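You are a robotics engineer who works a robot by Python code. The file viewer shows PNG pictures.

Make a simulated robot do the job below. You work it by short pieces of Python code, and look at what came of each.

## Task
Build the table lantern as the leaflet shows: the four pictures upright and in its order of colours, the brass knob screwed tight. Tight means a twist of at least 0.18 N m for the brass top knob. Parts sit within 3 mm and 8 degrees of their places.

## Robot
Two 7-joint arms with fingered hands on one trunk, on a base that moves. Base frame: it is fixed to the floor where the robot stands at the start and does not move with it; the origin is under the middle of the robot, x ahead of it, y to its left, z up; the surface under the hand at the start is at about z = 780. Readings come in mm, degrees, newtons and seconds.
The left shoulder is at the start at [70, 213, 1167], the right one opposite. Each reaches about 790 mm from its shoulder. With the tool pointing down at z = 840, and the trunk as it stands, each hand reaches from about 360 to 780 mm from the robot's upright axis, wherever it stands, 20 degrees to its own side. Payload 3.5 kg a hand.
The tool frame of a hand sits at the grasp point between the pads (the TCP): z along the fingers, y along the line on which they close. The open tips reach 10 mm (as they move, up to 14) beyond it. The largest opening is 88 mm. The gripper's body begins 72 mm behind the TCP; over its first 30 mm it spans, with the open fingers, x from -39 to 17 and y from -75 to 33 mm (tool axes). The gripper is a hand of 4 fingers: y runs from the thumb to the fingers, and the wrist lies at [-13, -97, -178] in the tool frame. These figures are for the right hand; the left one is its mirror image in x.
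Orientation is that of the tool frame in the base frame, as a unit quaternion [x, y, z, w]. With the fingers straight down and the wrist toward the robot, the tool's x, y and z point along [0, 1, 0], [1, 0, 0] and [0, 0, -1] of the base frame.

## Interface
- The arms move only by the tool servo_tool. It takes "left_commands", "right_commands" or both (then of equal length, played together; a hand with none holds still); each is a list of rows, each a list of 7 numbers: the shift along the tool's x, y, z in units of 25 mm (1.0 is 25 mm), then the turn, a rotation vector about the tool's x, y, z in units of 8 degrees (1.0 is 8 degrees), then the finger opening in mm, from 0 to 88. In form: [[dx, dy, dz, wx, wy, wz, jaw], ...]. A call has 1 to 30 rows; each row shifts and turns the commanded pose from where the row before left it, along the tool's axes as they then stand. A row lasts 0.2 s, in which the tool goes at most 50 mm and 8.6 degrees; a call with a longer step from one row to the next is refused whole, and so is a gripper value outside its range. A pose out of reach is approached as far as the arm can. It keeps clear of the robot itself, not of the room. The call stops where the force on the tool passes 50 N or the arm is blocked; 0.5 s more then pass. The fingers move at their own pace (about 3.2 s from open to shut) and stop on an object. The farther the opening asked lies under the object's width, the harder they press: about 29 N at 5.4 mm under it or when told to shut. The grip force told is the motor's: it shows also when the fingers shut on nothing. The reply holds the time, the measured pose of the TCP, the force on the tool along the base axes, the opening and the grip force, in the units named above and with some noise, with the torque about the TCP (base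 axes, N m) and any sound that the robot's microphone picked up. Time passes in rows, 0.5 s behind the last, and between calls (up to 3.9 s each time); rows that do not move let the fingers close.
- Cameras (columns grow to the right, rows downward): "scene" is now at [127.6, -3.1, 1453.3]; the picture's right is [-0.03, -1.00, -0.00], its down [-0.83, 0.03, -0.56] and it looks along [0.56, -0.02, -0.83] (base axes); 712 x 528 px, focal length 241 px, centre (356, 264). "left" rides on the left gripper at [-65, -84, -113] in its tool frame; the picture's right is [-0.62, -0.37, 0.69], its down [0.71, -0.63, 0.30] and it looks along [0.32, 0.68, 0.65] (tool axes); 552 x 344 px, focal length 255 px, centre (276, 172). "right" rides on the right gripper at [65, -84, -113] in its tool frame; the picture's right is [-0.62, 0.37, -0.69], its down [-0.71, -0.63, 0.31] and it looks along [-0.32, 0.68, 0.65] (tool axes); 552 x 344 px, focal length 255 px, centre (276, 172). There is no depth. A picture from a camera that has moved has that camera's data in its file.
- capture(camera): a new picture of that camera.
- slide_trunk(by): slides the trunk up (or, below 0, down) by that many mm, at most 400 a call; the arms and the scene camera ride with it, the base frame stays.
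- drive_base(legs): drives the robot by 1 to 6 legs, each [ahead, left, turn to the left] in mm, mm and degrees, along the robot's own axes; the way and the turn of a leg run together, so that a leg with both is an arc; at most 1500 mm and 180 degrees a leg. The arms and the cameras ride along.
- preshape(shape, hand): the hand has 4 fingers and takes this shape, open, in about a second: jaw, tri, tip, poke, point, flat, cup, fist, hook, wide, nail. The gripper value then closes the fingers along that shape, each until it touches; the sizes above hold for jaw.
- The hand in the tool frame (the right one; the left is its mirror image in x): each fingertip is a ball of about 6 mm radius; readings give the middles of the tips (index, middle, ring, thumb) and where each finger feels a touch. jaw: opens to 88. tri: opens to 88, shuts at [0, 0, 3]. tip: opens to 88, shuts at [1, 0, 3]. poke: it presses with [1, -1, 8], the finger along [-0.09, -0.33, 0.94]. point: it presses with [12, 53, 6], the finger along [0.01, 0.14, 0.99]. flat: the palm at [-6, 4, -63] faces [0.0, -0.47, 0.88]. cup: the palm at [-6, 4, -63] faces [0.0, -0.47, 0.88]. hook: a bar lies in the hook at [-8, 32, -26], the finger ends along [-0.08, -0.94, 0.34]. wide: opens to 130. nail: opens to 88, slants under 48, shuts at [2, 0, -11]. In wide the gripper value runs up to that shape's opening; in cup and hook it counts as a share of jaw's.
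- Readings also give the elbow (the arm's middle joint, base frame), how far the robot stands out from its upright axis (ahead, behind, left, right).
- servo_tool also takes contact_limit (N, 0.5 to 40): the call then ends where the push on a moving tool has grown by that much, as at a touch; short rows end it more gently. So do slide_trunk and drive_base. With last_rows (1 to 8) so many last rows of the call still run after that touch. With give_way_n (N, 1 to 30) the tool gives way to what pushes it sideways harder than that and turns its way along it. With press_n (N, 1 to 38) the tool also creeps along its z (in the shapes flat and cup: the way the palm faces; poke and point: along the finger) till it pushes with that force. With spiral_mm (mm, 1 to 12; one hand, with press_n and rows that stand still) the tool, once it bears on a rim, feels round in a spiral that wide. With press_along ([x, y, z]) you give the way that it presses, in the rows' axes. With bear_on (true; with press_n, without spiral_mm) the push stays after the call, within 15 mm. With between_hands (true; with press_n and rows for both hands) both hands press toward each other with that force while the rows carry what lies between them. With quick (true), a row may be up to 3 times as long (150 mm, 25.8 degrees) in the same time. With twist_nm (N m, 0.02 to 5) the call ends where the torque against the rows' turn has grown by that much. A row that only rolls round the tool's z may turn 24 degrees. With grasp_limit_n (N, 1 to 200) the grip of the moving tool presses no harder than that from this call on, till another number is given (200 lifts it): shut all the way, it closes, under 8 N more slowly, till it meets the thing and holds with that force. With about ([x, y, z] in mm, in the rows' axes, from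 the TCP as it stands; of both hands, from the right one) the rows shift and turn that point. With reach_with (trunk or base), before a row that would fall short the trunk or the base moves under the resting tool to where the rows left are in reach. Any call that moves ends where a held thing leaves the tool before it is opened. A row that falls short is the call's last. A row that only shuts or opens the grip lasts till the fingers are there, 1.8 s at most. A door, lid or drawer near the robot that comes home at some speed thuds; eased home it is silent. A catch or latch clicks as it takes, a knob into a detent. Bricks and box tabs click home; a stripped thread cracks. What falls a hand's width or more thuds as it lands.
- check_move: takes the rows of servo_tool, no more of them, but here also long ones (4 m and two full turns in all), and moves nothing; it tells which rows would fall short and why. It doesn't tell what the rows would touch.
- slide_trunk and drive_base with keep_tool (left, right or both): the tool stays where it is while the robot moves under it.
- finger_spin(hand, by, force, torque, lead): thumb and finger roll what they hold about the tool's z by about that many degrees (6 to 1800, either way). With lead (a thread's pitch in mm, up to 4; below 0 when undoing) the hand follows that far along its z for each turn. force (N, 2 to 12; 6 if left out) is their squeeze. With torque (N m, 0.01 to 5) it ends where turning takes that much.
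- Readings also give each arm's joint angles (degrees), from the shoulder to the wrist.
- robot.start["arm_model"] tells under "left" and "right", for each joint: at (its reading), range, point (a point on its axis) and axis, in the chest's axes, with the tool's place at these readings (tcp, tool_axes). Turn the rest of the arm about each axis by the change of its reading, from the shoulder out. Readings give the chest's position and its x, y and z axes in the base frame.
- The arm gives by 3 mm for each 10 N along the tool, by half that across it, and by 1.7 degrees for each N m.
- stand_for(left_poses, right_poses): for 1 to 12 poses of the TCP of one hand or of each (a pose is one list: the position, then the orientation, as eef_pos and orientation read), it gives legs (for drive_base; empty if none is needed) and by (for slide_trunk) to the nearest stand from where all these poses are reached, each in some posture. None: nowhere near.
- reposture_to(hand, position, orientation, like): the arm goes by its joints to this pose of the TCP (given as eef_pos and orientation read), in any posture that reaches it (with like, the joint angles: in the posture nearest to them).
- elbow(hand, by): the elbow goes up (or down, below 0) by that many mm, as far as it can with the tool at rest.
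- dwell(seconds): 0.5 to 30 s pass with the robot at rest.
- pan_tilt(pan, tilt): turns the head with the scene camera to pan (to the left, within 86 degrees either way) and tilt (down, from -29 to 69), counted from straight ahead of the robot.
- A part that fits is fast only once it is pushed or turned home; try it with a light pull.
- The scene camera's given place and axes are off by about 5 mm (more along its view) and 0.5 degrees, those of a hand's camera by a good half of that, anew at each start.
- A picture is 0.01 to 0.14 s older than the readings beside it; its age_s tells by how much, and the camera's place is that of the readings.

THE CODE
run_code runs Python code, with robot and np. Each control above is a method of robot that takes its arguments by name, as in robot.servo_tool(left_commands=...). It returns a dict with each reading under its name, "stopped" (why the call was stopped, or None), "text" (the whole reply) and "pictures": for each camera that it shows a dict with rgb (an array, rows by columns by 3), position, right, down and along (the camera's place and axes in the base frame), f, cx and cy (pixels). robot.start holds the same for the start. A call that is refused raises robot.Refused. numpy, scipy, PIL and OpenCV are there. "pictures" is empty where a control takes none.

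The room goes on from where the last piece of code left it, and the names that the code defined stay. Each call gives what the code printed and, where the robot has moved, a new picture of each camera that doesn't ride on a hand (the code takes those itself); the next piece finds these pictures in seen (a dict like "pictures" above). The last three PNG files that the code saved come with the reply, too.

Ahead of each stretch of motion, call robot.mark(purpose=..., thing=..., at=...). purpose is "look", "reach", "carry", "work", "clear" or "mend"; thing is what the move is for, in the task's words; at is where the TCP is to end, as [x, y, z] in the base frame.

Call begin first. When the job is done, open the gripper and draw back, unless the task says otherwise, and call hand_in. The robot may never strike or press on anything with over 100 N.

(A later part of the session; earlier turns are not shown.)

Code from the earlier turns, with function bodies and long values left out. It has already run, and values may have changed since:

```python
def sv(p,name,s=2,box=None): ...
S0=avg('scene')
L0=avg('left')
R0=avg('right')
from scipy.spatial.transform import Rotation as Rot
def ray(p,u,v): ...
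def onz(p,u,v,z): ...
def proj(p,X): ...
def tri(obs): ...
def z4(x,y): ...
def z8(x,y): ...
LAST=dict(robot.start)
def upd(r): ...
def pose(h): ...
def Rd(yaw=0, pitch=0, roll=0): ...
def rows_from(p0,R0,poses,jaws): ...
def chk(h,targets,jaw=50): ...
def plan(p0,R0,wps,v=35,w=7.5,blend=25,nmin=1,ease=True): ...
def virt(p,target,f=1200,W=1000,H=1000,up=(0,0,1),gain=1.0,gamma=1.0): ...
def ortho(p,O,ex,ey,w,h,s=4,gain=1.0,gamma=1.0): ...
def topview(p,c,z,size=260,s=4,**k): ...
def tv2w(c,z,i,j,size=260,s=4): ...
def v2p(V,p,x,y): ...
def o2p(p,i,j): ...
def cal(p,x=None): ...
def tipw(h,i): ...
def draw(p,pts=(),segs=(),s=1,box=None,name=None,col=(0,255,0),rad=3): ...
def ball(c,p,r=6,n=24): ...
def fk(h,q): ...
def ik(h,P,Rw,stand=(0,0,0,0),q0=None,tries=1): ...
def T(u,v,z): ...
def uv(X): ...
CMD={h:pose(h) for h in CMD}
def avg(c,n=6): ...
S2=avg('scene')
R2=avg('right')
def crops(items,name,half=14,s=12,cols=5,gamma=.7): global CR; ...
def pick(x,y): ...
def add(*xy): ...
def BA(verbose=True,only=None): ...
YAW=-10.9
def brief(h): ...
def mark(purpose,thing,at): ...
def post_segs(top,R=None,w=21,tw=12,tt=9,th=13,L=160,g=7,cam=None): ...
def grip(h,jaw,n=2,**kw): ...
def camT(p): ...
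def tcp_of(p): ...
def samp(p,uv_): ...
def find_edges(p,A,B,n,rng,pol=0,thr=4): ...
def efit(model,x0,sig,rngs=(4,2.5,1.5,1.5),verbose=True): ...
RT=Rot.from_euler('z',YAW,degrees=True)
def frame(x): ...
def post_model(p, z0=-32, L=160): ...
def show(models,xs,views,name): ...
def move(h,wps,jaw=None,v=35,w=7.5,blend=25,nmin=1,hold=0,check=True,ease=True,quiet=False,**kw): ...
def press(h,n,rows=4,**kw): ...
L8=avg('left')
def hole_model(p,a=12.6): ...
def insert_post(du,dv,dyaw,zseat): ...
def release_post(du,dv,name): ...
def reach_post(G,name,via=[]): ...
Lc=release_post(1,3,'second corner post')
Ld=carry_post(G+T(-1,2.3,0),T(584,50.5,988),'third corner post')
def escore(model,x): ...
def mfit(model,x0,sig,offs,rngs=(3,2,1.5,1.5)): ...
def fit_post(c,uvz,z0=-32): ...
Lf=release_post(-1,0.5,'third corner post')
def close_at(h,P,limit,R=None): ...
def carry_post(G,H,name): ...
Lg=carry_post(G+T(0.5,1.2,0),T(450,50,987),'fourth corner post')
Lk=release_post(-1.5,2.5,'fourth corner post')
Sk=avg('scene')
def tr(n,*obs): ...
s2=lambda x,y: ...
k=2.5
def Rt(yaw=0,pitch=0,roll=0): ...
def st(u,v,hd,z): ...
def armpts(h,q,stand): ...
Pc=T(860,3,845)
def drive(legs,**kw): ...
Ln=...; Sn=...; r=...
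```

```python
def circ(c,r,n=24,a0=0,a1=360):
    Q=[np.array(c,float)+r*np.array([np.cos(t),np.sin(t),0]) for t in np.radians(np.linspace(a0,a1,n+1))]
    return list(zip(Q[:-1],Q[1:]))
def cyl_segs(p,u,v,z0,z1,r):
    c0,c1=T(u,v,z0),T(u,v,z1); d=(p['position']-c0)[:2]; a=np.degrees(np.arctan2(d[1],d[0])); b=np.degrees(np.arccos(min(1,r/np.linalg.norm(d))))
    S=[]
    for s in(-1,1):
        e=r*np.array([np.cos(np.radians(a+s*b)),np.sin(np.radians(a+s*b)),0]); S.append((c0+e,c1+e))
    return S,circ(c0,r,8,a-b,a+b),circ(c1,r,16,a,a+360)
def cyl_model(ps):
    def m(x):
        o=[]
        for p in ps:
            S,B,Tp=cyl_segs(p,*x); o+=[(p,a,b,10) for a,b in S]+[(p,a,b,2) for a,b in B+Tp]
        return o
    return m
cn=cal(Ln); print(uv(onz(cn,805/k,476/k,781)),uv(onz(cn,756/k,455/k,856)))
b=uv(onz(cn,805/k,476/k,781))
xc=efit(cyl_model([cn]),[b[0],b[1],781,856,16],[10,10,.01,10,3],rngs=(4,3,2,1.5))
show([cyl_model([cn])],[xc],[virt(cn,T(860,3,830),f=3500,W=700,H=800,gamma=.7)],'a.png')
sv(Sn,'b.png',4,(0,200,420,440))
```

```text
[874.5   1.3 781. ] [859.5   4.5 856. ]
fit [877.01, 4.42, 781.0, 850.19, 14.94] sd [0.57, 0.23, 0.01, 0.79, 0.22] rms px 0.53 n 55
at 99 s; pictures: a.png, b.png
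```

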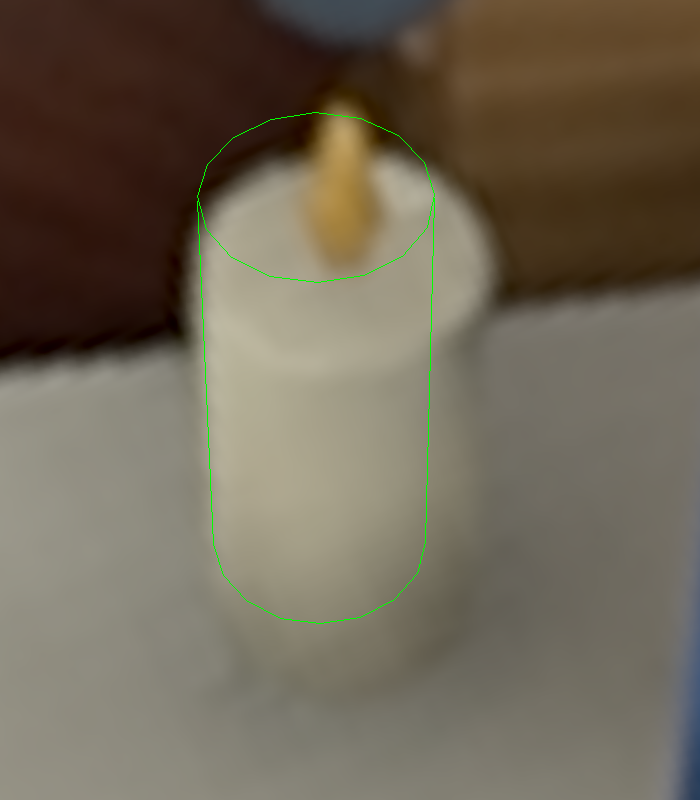

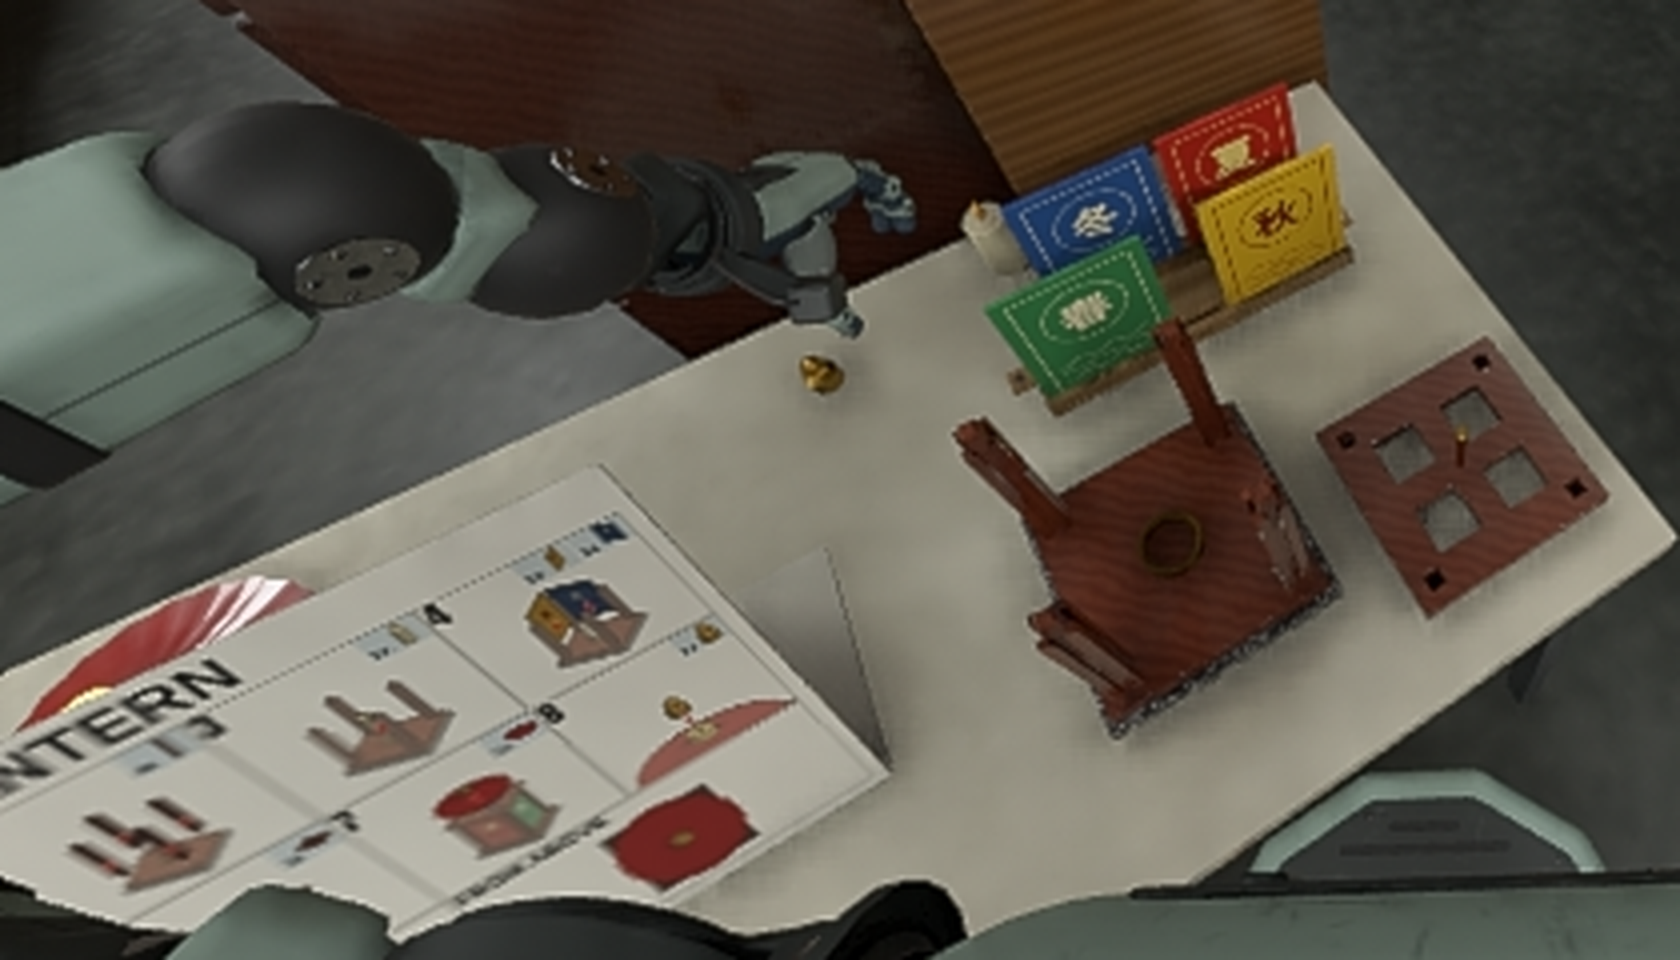

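```python
Vc=virt(cn,T(860,3,830),f=3500,W=700,H=800,gamma=.7)
B=onz(Vc,343,590,781); o,d=ray(Vc,340,265); s=((B-o)[:2]@d[:2])/(d[:2]@d[:2]); print(uv(B),uv(o+s*d),310/3500*s)
tr('candle top',(Ld,735/k,209/k),(Lf,771/k,238/k),(Ln,*v2p(Vc,cn,340,265)),(Sn,982/4,200+218/4))
tr('flame',(Ld,709/k,186/k),(Lf,747/k,217/k),(Ln,*v2p(Vc,cn,342,103)))
def vline(obs):
    A=[];b=[]
    for p,u,v in obs:
        o,d=ray(cal(p),u,v); n=np.array([-d[1],d[0]]);n/=np.linalg.norm(n);A.append(n);b.append(n@o[:2])
    X=np.linalg.lstsq(np.array(A),np.array(b),rcond=None)[0]; return uv([*X,0]),np.array(A)@X-b
print('seam',vline([(S2,358,150),(R0,700/k,100/k),(L8,655/k,289/k),(Ld,713/k,128/k),(Sn,965/4,200+100/4)]))
print('left edge',vline([(S2,60+860/4,150+125/4),(L0,550/k,70/k),(Sn,660/4,200+335/4)]))
print('right edge',vline([(S2,60+1540/4,150+125/4),(R2,1000/k,160/k),(Sn,1322/4,200+40/4)]))
print('roof',[uv(onz(cal(Sn),a/4,200+b/4,786)).round().tolist() for a,b in [(20,725),(90,655),(170,605),(250,577),(310,588)]])
print('knob',uv(onz(cal(Sn),824/4,200+376/4,790)))
```

```text
[867.6   2.7 781. ] [867.6   3.  847.1] 38.758972457404276
candle top [860.7   3.  856.2] [[-0.3, 0.9], [0.5, -0.1], [-0.4, -0.9], [-0.1, 0.1]]
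flame [863.8   2.5 880. ] [[-0.5, 0.9], [0.5, -0.1], [-0.3, -0.7]]
seam (array([960.3, -29. ,   0. ]), array([-0.9, -3.1,  2.3, -0.6,  2.3]))
left edge (array([1089.6,  359.1,    0. ]), array([ 2.1, -1. , -1.1]))
right edge (array([ 919.3, -373.1,    0. ]), array([-0.8, -0.1,  0.9]))
roof [[858.0, 737.0, 786.0], [891.0, 700.0, 786.0], [903.0, 652.0, 786.0], [895.0, 601.0, 786.0], [860.0, 562.0, 786.0]]
knob [829.2 180.1 790. ]
at 99 s; pictures: none, as the robot has not moved
```

```python
print(chk('left',[(T(850,8,1000),Rt(-58)),(T(863,3,915),Rt(-58)),(T(866,3,838),Rt(-58))])['text'])
r=move('left',[(T(855,8,1005),Rt(-58)),(T(863,3,910),None)],jaw=62,v=30,hold=1)
Lo=avg('left');So=avg('scene');co=cal(Lo); print(uv(LAST['left_elbow']))
Vc=virt(co,T(863,3,840),f=2000,W=800,H=900,gamma=.7)
draw(Vc,segs=sum(cyl_segs(co,863,3,781,853,18.7),[]),name='a.png'); sv(Lo,'b.png',2.5)
```

```text
every row is in reach
left fingertips at the last pose, as now bent (base frame): [[857.0, -199.0, 836.0], [870.0, -193.0, 836.0], [868.0, -149.0, 886.0], [837.0, -127.0, 837.0]]
left t 102.8 uvz [865.6   1.4 909.9] ypr [-68.7   0.1  -0.1] Fuv [-0.3  0.7  0. ] Muv [0.0, 0.0, -0.01] w 59.0 g 0.0 stop None
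     left_fingertips: [[-7.0, 36.8, 2.6], [6.9, 36.4, 2.8], [20.8, -5.8, -47.4], [-0.4, -37.5, 1.3]]
[ 577.1  176.9 1237.6]
at 103 s; pictures: scene, a.png, b.png
```

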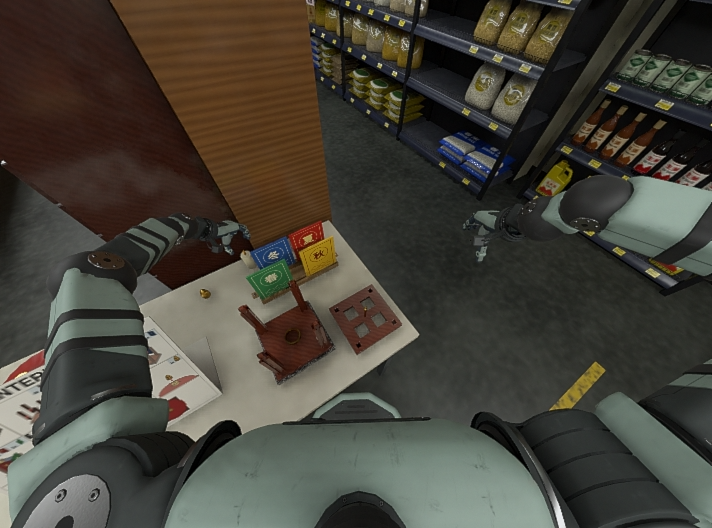

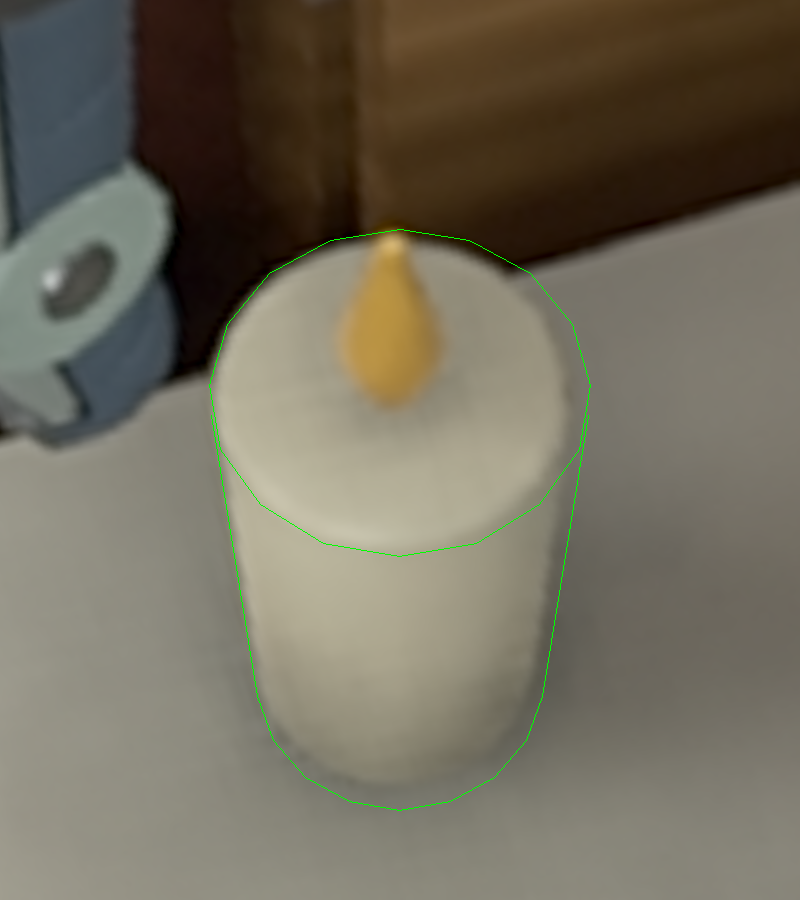

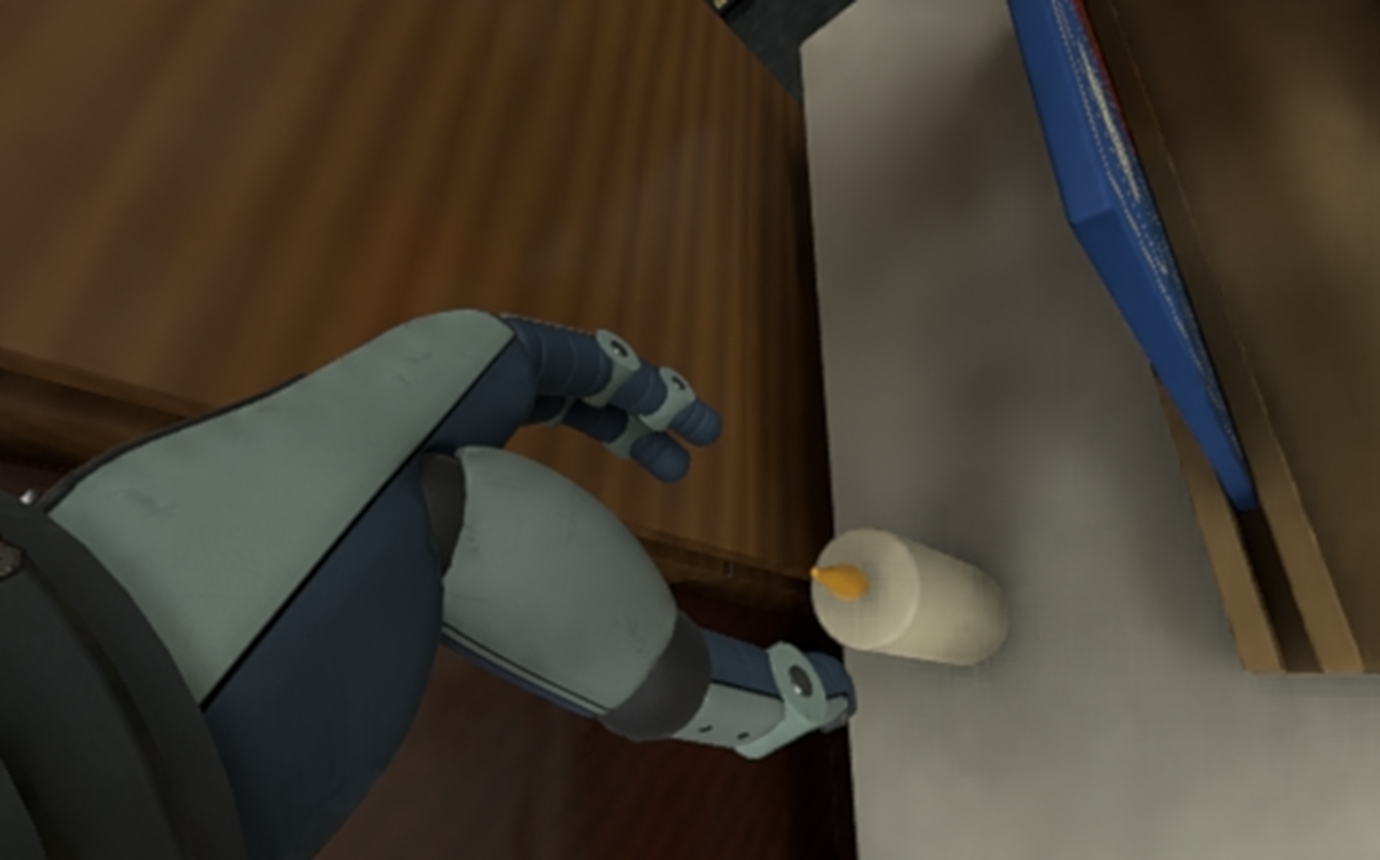

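```python
r=move('left',[(T(863.5,4.2,843),None)],jaw=62,v=18,hold=1)
Lp=avg('left');cp=cal(Lp)
Vc=virt(cp,T(865,3,830),f=1400,W=800,H=900,gamma=.7)
draw(Vc,segs=sum(cyl_segs(cp,865,3.2,781,850.5,18),[]),name='a.png')
```

```text
left t 105.0 uvz [865.1   3.6 843.7] ypr [-68.7   0.1  -0. ] Fuv [ 0.2  0.7 -0.1] Muv [-0.0, 0.01, -0.02] w 59.0 g 0.1 stop None
     left_fingertips: [[-7.0, 36.8, 2.6], [6.9, 36.4, 2.8], [20.8, -5.8, -47.4], [-0.4, -37.5, 1.3]]
at 105 s; pictures: scene, a.png
```

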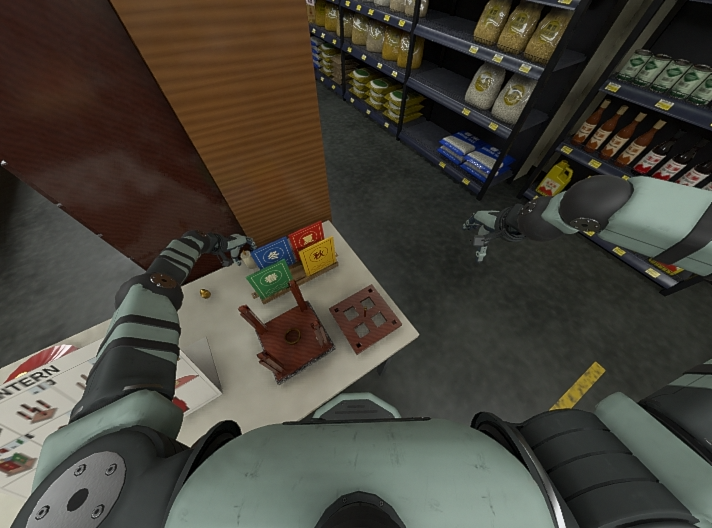

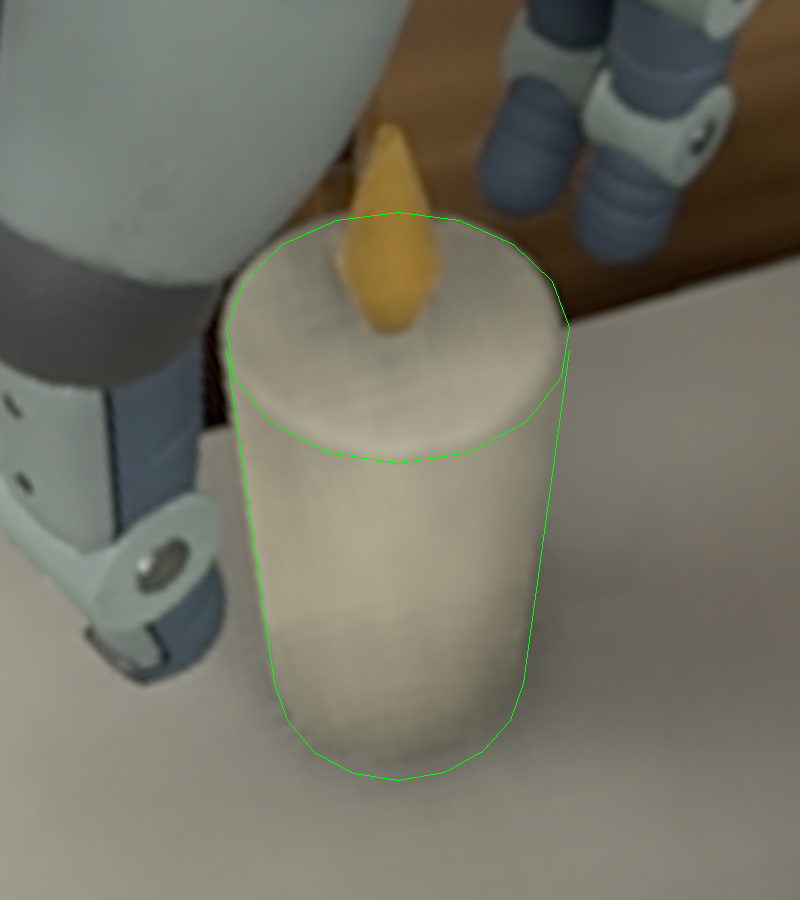

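```python
close_at('left',CMD['left'][0]-[0,0,1.5],12)
ZGC=pose('left')[0][2]
mark('carry','candle',T(516,-17,878))
r=move('left',[(T(860,8,1035),None),(T(650,20,1070),Rt(-25))],v=32,blend=40)
Lq=avg('left'); sv(Lq,'a.png',2)
tests={'left':[('now',T(650,20,1070),-25),('cUp',T(516,-17,1070),-20),('c',T(516,-17,878),-20),('green',T(692,-40,935),0),('rt',T(516,-84,1140),-90),('rtlo',T(516,-84,960),-90)],
'right':[('yel',T(692,-209,935),0),('blue',T(772,-80,935),0),('blueUp',T(772,-80,1130),0),('red',T(770,-209,935),0),('green',T(692,-40,935),0),('back',T(584,-17,1140),0),('front',T(449,-17,1140),0),('frontlo',T(449,-17,960),0),('rt',T(516,-84,1140),90),('rtlo',T(516,-84,960),90),('lf',T(516,50,1140),90),('lflo',T(516,50,960),90),('top',T(458,-239,830),0),('ctr',T(516,-17,1060),0)]}
for s in [(50,0,0,80),(70,0,0,80),(50,0,8,80),(40,0,12,80),(50,-30,6,80),(50,30,0,80)]:
    print(s)
    for h in tests: print('  ',h,[(n,)+ik(h,P_,Rt(y),st(*s))[:3] for n,P_,y in tests[h]])
```

```text
left t 107.6 uvz [865.1   2.7 843.3] ypr [-68.7   0.1  -0.1] Fuv [ 0.8  0.2 -1.1] Muv [-0.05, 0.03, 0.02] w 29.7 g 10.4 stop None
     left_mean force: [0.3, 0.06, 0.29]
     left_fingertips: [[-8.3, 20.3, 3.1], [7.2, 21.3, 2.4], [21.5, -5.6, -52.6], [0.1, -22.1, 1.7]]
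     left_touch: [[-7.3, 15.8, 2.3], [6.0, 17.3, 3.9], -, [-0.1, -17.9, 1.6]]
left t 111.6 uvz [ 649.2   16.7 1073. ] ypr [-35.7   0.1   0.1] Fuv [ 0.5 -0.1 -1.1] Muv [0.01, -0.01, -0.01] w 29.0 g 12.3 stop None
     left_fingertips: [[-8.3, 20.3, 3.1], [9.3, 20.1, 3.0], [20.9, -2.2, -55.7], [-0.1, -21.7, 2.6]]
     left_touch: [[-6.7, 16.8, 3.2], [6.1, 16.0, 4.5], -, [0.1, -17.9, 2.7]]
(50, 0, 0, 80)
   left [('now', 0.0, 2, 36), ('cUp', 0.0, 4, 31), ('c', 0.0, 2, 32), ('green', 0.0, 2, 11), ('rt', 0.0, 2, 35), ('rtlo', 0.0, 2, 32)]
   right [('yel', 0.0, 2, 45), ('blue', 0.0, 2, 10), ('blueUp', 0.0, 2, 13), ('red', 0.0, 2, 32), ('green', 0.0, 2, 28), ('back', 0.0, 5, 28), ('front', 0.0, 4, 17), ('frontlo', 0.0, 2, 16), ('rt', 0.0, 5, 42), ('rtlo', 0.0, 4, 45), ('lf', 0.0, 2, 41), ('lflo', 0.0, 2, 37), ('top', 0.0, 4, 24), ('ctr', 0.0, 2, 26)]
(70, 0, 0, 80)
   left [('now', 0.0, 2, 38), ('cUp', 0.0, 4, 27), ('c', 0.0, 2, 32), ('green', 0.0, 2, 14), ('rt', 0.0, 2, 36), ('rtlo', 0.0, 2, 34)]
   right [('yel', 0.0, 2, 47), ('blue', 0.0, 2, 20), ('blueUp', 0.0, 2, 19), ('red', 0.0, 2, 37), ('green', 0.0, 2, 30), ('back', 0.0, 5, 27), ('front', 0.0, 4, 13), ('frontlo', 0.0, 2, 14), ('rt', 0.0, 4, 40), ('rtlo', 0.0, 4, 40), ('lf', 0.0, 2, 43), ('lflo', 0.0, 2, 39), ('top', 0.0, 4, 21), ('ctr', 0.0, 4, 24)]
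(50, 0, 8, 80)
   left [('now', 0.0, 2, 25), ('cUp', 0.0, 2, 25), ('c', 0.0, 2, 26), ('green', 0.0, 2, 1), ('rt', 0.0, 2, 23), ('rtlo', 0.0, 2, 21)]
   right [('yel', 0.0, 5, 53), ('blue', 0.0, 2, 31), ('blueUp', 0.0, 2, 30), ('red', 0.0, 2, 48), ('green', 0.0, 2, 34), ('back', 0.0, 5, 27), ('front', 0.0, 4, 10), ('frontlo', 0.0, 4, 13), ('rt', 0.0, 5, 36), ('rtlo', 0.0, 4, 38), ('lf', 0.0, 5, 44), ('lflo', 0.0, 4, 46), ('top', 0.0, 4, 20), ('ctr', 0.0, 4, 21)]
(40, 0, 12, 80)
   left [('now', 0.0, 2, 17), ('cUp', 0.0, 2, 22), ('c', 0.0, 2, 22), ('green', 18.1, 2, 0), ('rt', 0.0, 2, 15), ('rtlo', 0.0, 2, 13)]
   right [('yel', 0.0, 5, 51), ('blue', 0.0, 2, 36), ('blueUp', 0.0, 2, 35), ('red', 0.0, 4, 53), ('green', 0.0, 2, 37), ('back', 0.0, 5, 27), ('front', 0.0, 4, 8), ('frontlo', 0.0, 4, 11), ('rt', 0.0, 5, 33), ('rtlo', 0.0, 4, 37), ('lf', 0.0, 5, 42), ('lflo', 0.0, 4, 44), ('top', 0.0, 4, 19), ('ctr', 0.0, 4, 19)]
(50, -30, 6, 80)
   left [('now', 0.0, 2, 33), ('cUp', 0.0, 2, 33), ('c', 0.0, 2, 32), ('green', 0.0, 2, 4), ('rt', 0.0, 2, 31), ('rtlo', 0.0, 2, 29)]
   right [('yel', 0.0, 2, 49), ('blue', 0.0, 2, 21), ('blueUp', 0.0, 2, 21), ('red', 0.0, 2, 41), ('green', 0.0, 2, 29), ('back', 0.0, 5, 27), ('front', 0.0, 4, 16), ('frontlo', 0.0, 2, 15), ('rt', 0.0, 5, 40), ('rtlo', 0.0, 4, 40), ('lf', 0.0, 2, 44), ('lflo', 0.0, 2, 41), ('top', 0.0, 4, 20), ('ctr', 0.0, 2, 26)]
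(50, 30, 0, 80)
   left [('now', 0.0, 2, 32), ('cUp', 0.0, 2, 27), ('c', 0.0, 2, 27), ('green', 0.0, 2, 5), ('rt', 0.0, 2, 29), ('rtlo', 0.0, 2, 28)]
   right [('yel', 0.0, 2, 49), ('blue', 0.0, 2, 16), ('blueUp', 0.0, 2, 18), ('red', 0.0, 4, 34), ('green', 0.0, 2, 32), ('back', 0.0, 5, 29), ('front', 0.0, 4, 13), ('frontlo', 0.0, 4, 16), ('rt', 0.0, 5, 41), ('rtlo', 0.0, 4, 45), ('lf', 0.0, 2, 45), ('lflo', 0.0, 2, 41), ('top', 0.0, 4, 25), ('ctr', 0.0, 4, 25)]
at 112 s; pictures: scene, a.png
```

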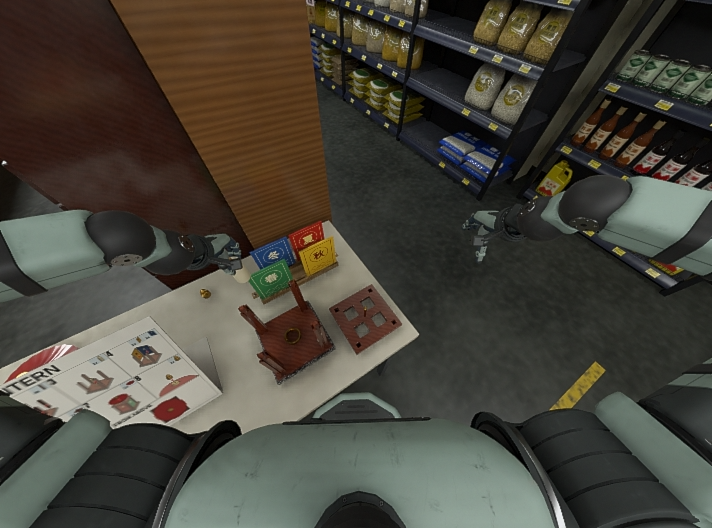

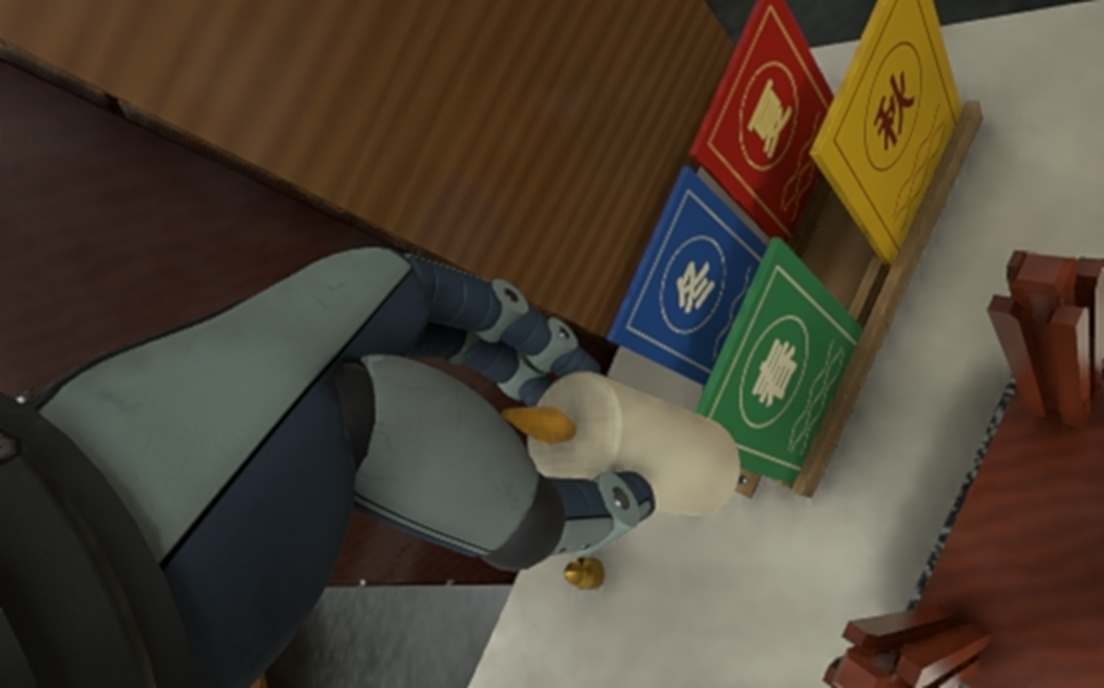

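```python
r=drive([[-56.5,-38.4,35.3]],keep_tool='left')
CT=np.array([516.3,-17.2])
r=move('left',[(T(*CT,1072),Rt(-8)),(T(*CT,925),None)],v=28,blend=22,hold=1)
Lr=avg('left');Sr=avg('scene');Rr=avg('right');cr=cal(Lr)
q=uv(pose('left')[0])
Vc=virt(cr,T(*CT,860),f=1600,W=900,H=1000,gamma=.7)
draw(Vc,segs=sum(cyl_segs(cr,q[0],q[1],q[2]-62.3,q[2]+7.2,18),[])+circ(T(*CT,826),19.5)+circ(T(*CT,826),23.5),name='a.png'); sv(Rr,'b.png',2.5); sv(Sr,'c.png',5,(250,200,450,370))
```

```text
stopped None robot [47.0, -23.1, -6.7] [ 50.5 -13.8   0. ]
left t 117.0 uvz [ 647.5   16.9 1071.1] ypr [-35.9  -0.4   0.1] Fuv [-0.6 -0.6 -0.1] Muv [-0.02, 0.01, -0.01] w 29.0 g 11.9 stop None
     left_fingertips: [[-6.7, 19.8, 3.2], [9.3, 20.1, 3.0], [20.9, -2.2, -55.7], [0.7, -22.0, 1.8]]
     left_touch: [[-5.3, 15.8, 3.4], [6.0, 17.4, 3.1], -, [1.9, -17.9, 2.0]]
right t 117.0 uvz [ 551.8 -267.5 1096.8] ypr [-6.6 -0.1  0.2] Fuv [ 0.6  0.3 -0.1] Muv [-0.03, -0.03, 0.0] w 87.6 g 0.1 stop None
     right_fingertips: [[5.0, 48.3, 2.4], [-9.5, 49.6, 3.0], [-22.6, 49.4, 0.1], [0.3, -50.5, 1.6]]
left t 120.6 uvz [516.4 -16.7 924.4] ypr [-19.   -0.2  -0. ] Fuv [ 0.8 -0.1 -0.3] Muv [0.01, 0.01, -0.01] w 29.0 g 12.0 stop None
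     left_fingertips: [[-6.7, 19.8, 3.2], [9.3, 20.1, 3.0], [20.9, -2.2, -55.7], [0.7, -22.0, 1.8]]
     left_touch: [[-5.9, 15.6, 3.0], [6.0, 16.8, 3.0], -, [0.6, -17.5, 1.2]]
at 121 s; pictures: scene, a.png, b.png, c.png
```

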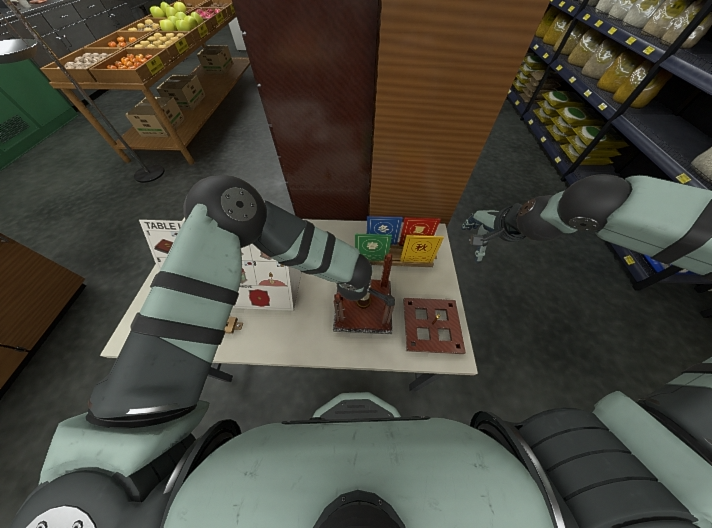

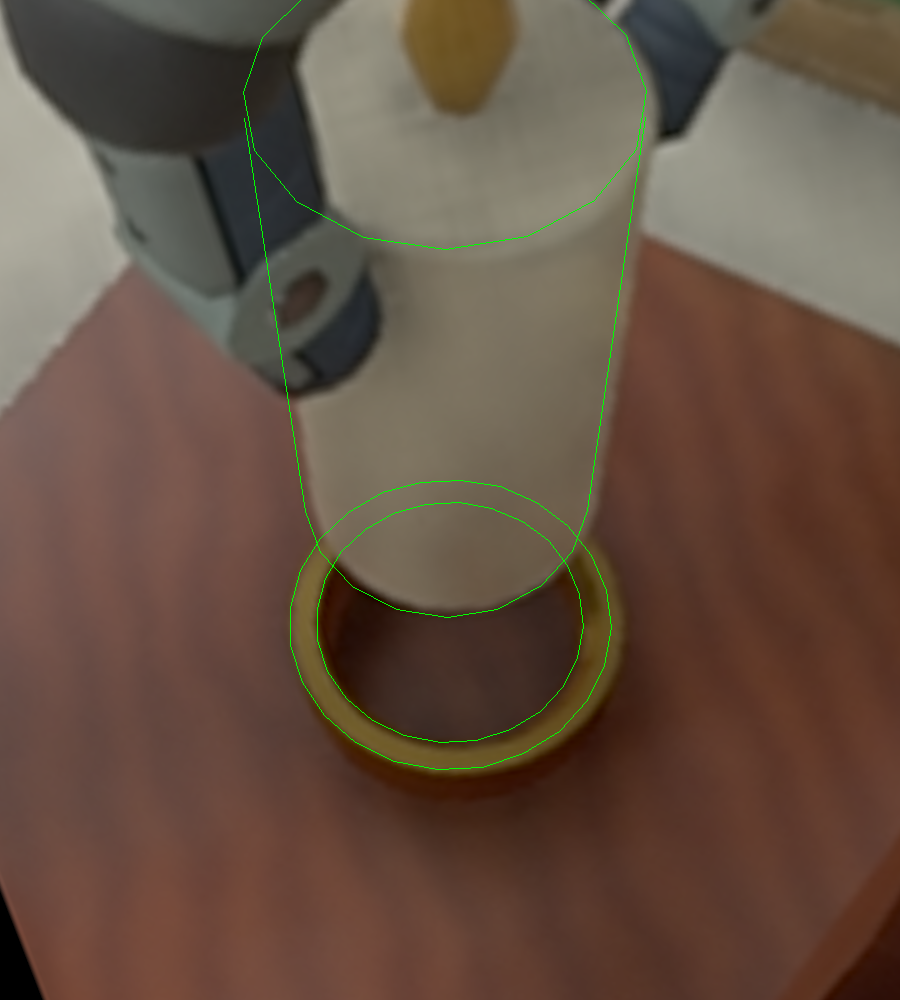

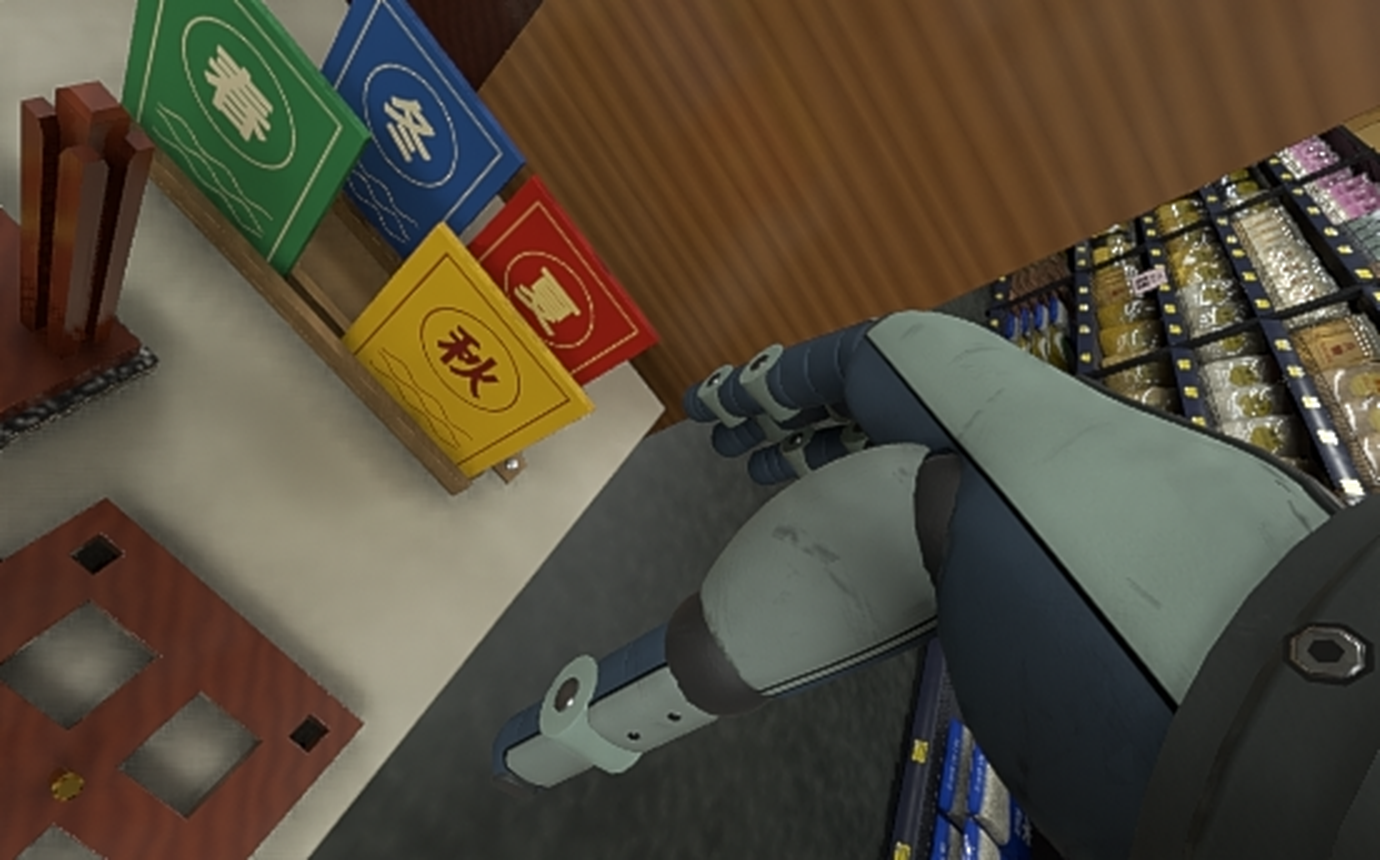

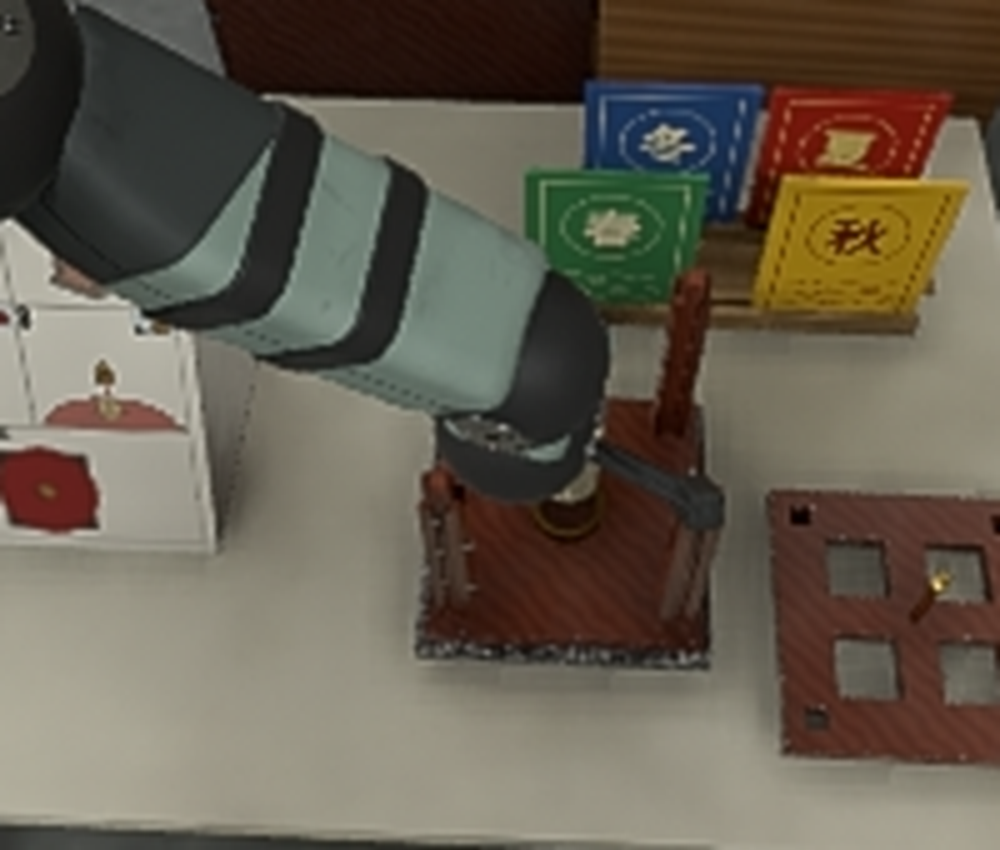

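```python
P0=CMD['left'][0]+T(0,-0.5,0)
r=move('left',[(np.array([P0[0],P0[1],872]),None)],v=5,contact_limit=4)
Ls=avg('left');Ss=avg('scene');cs=cal(Ls)
sv(virt(cs,T(*CT,850),f=1300,W=900,H=900,gamma=.7),'a.png',1); sv(Ss,'c.png',5,(250,200,450,370))
```

```text
left t 123.7 uvz [516.7 -16.3 876. ] ypr [-19.   -0.3   0. ] Fuv [-1.2  0.4 -0.7] Muv [0.0, 0.03, -0.02] w 29.5 g 12.1 stop stopped in row 13 (left hand): the force on the tool changed by as much as was asked; the commanded pose now lies on the row's line, as far along as the tool got
     left_fingertips: [[-7.2, 18.7, 3.2], [9.3, 20.1, 3.0], [20.9, -2.2, -55.7], [0.7, -22.0, 1.8]]
     left_touch: [[-6.0, 16.8, 2.8], [6.5, 17.2, 2.8], -, [1.4, -17.7, 2.2]]
     stopped in row 13 (left hand): the force on the tool changed by as much as was asked; the commanded pose now lies on the row's line, as far along as the tool got
at 124 s; pictures: scene, a.png, c.png
```

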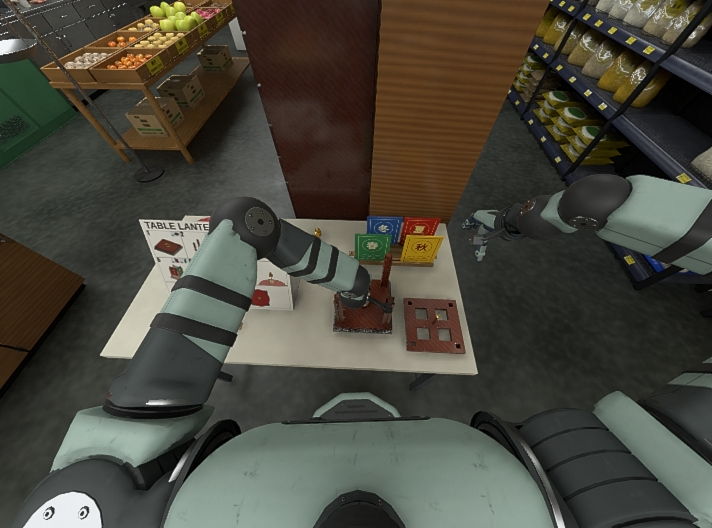

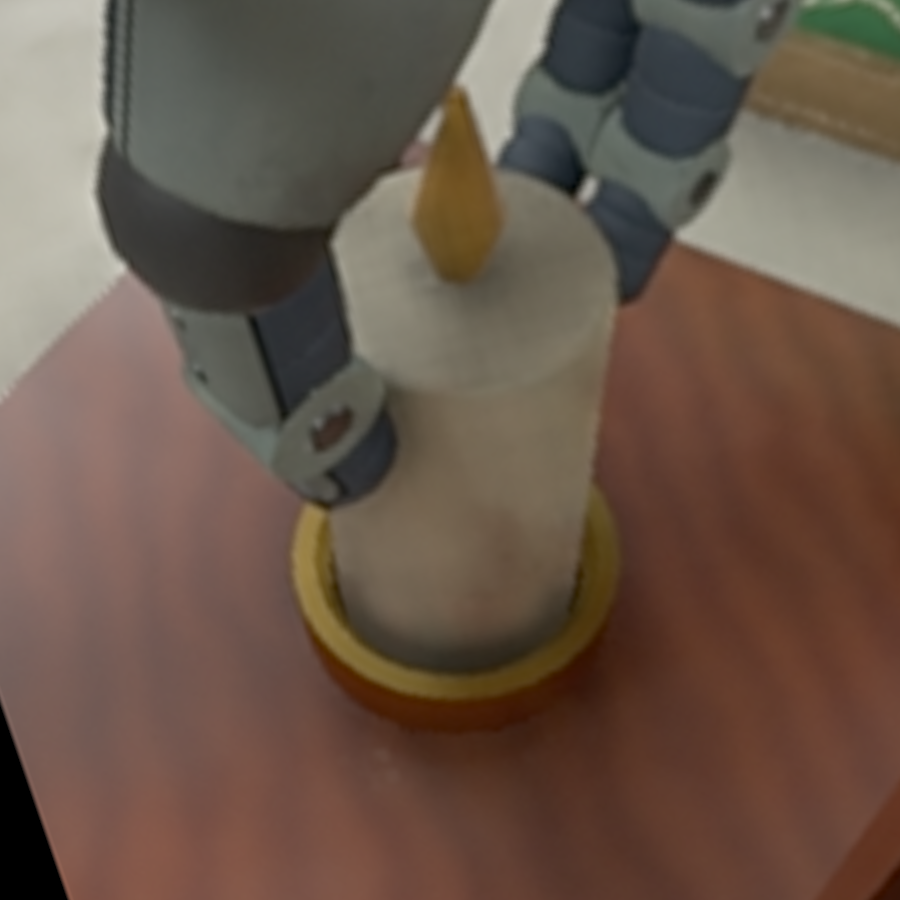

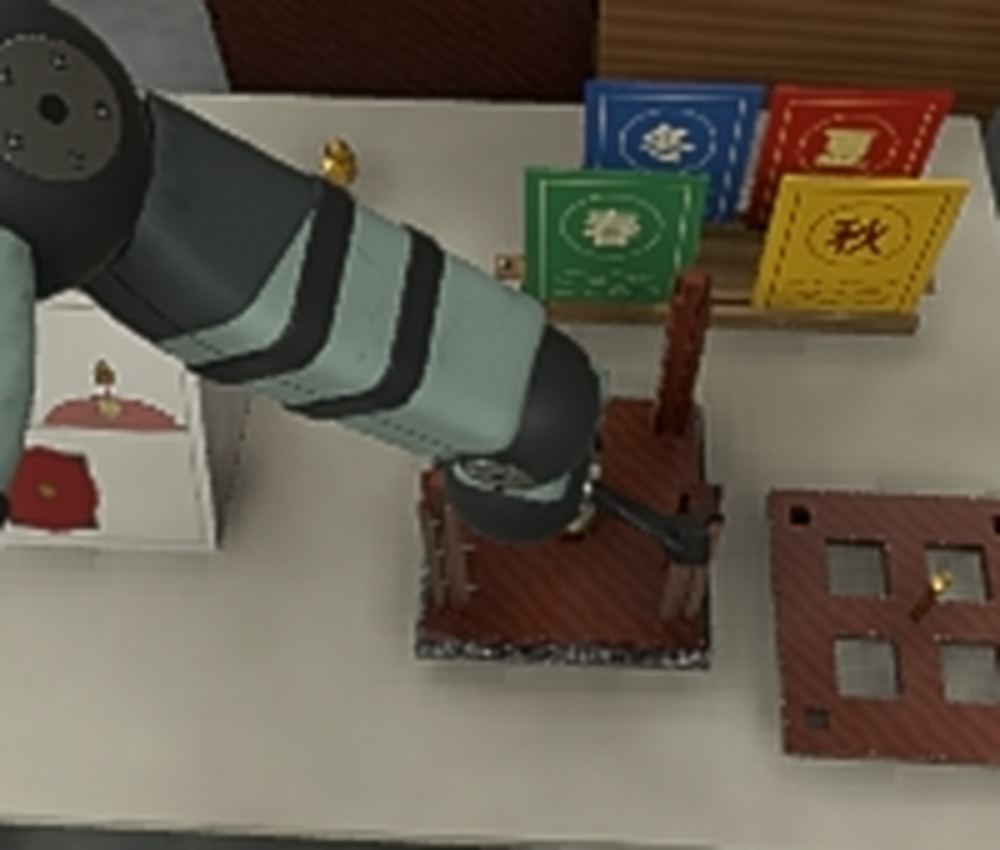

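```python
mark('clear','candle',T(440,250,1085))
grip('left',52,1)
P0=CMD['left'][0]
r=move('left',[(np.array([P0[0],P0[1],1045]),None),(T(440,250,1085),Rt(-66))],v=30,blend=25)
Lt=avg('left');St=avg('scene');Rt_=avg('right'); sv(Lt,'a.png',3)
PW,PH,PTH=120,156,4
def panel_model(views):
    # origin: middle of top edge; local a = normal, b = width. views: (pic,[edges])
    def m(x):
        f=frame(x); w,t=x[6]/2,x[7]/2; o=[]
        for p,spec in views:
            Rl=RT*Rot.from_rotvec(np.radians(x[3:6])); c=Rl.inv().apply(p['position']-f(0,0,0)); s=np.sign(c[0])
            for e,a,b in spec:
                if e=='T': o.append((p,f(-s*t,a,0),f(-s*t,b,0),14))
                if e=='t': o.append((p,f(s*t,a,0),f(s*t,b,0),14))
                if e=='B': o.append((p,f(s*t,a,-x[8]),f(s*t,b,-x[8]),14))
                if e in 'LR':
                    sg=1 if e=='L' else -1; tt=-s*t if sg*c[1]>w else s*t
                    o.append((p,f(tt,sg*w,-a),f(tt,sg*w,-b),14))
        return o
    return m
rt=cal(Rt_);l8=cal(L8);lq=cal(Lq)
FULL=[('T',-57,57),('L',4,130),('R',4,130)]
SG=[5,5,5,1,2,2,3,.01,.01]
my=panel_model([(rt,FULL),(l8,[('T',-25,57),('L',4,130),('R',50,130)])]); xy=efit(my,[692,-209,951,0,0,0,120,4,156],SG)
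mg=panel_model([(rt,[('T',-57,20),('L',70,130),('R',4,130)]),(cn,FULL)]); xg=efit(mg,[692,-40,951,0,0,0,120,4,156],SG)
mb=panel_model([(rt,[('T',-57,50),('R',4,80)]),(cn,[('T',-57,57),('L',4,100),('R',4,100)]),(l8,[('T',-57,30),('R',4,120)])]); xb=efit(mb,[772,-80,951,0,0,0,120,4,156],SG)
mr=panel_model([(rt,[('T',-57,57),('L',4,60),('R',4,60)]),(l8,[('T',-20,57),('L',4,60)])]); xr=efit(mr,[770,-209,951,0,0,0,120,4,156],SG)
show([my,mg,mb,mr],[xy,xg,xb,xr],[virt(rt,T(720,-130,900),f=1000,W=850,H=700),virt(l8,T(720,-130,900),f=800,W=850,H=700)],'b.png')
```

```text
left t 125.2 uvz [516.8 -16.2 876. ] ypr [-19.   -0.2  -0. ] Fuv [ 0.6  0.3 -0.3] Muv [0.01, 0.02, 0.02] w 52.0 g 0.1 stop None
     left_mean force: [-0.04, 0.16, 0.54]
     left_fingertips: [[-6.5, 32.4, 3.3], [8.3, 31.0, 2.7], [21.0, -5.9, -48.1], [-0.2, -33.3, 3.7]]
left t 129.1 uvz [ 438.6  253.2 1082.7] ypr [-77.    0.2  -0.1] Fuv [ 0.  -0.2  0.3] Muv [0.01, 0.06, 0.03] w 52.4 g 0.1 stop None
     left_fingertips: [[-6.5, 32.4, 3.3], [8.0, 32.3, 3.3], [21.0, -6.7, -46.9], [-0.2, -33.3, 3.7]]
fit [694.69, -209.07, 950.67, 0.09, -0.33, 0.45, 119.85, 4.0, 156.0] sd [0.73, 0.23, 0.74, 0.14, 0.4, 0.3, 0.35, 0.01, 0.01] rms px 0.35 n 84
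fit [694.41, -38.14, 950.18, -0.9, -1.18, -0.21, 120.6, 4.0, 156.0] sd [0.29, 0.19, 0.47, 0.15, 0.2, 0.13, 0.22, 0.01, 0.01] rms px 0.33 n 81
fit [771.71, -78.91, 951.89, -0.32, -0.6, -0.23, 123.41, 4.0, 156.0] sd [0.43, 0.2, 0.37, 0.23, 0.47, 0.36, 0.35, 0.01, 0.01] rms px 0.32 n 96
fit [765.03, -208.58, 954.8, -0.09, -7.22, -0.72, 118.39, 4.0, 156.0] sd [1.39, 0.3, 0.95, 0.34, 2.02, 0.55, 0.41, 0.01, 0.01] rms px 0.29 n 70
at 129 s; pictures: scene, a.png, b.png
```

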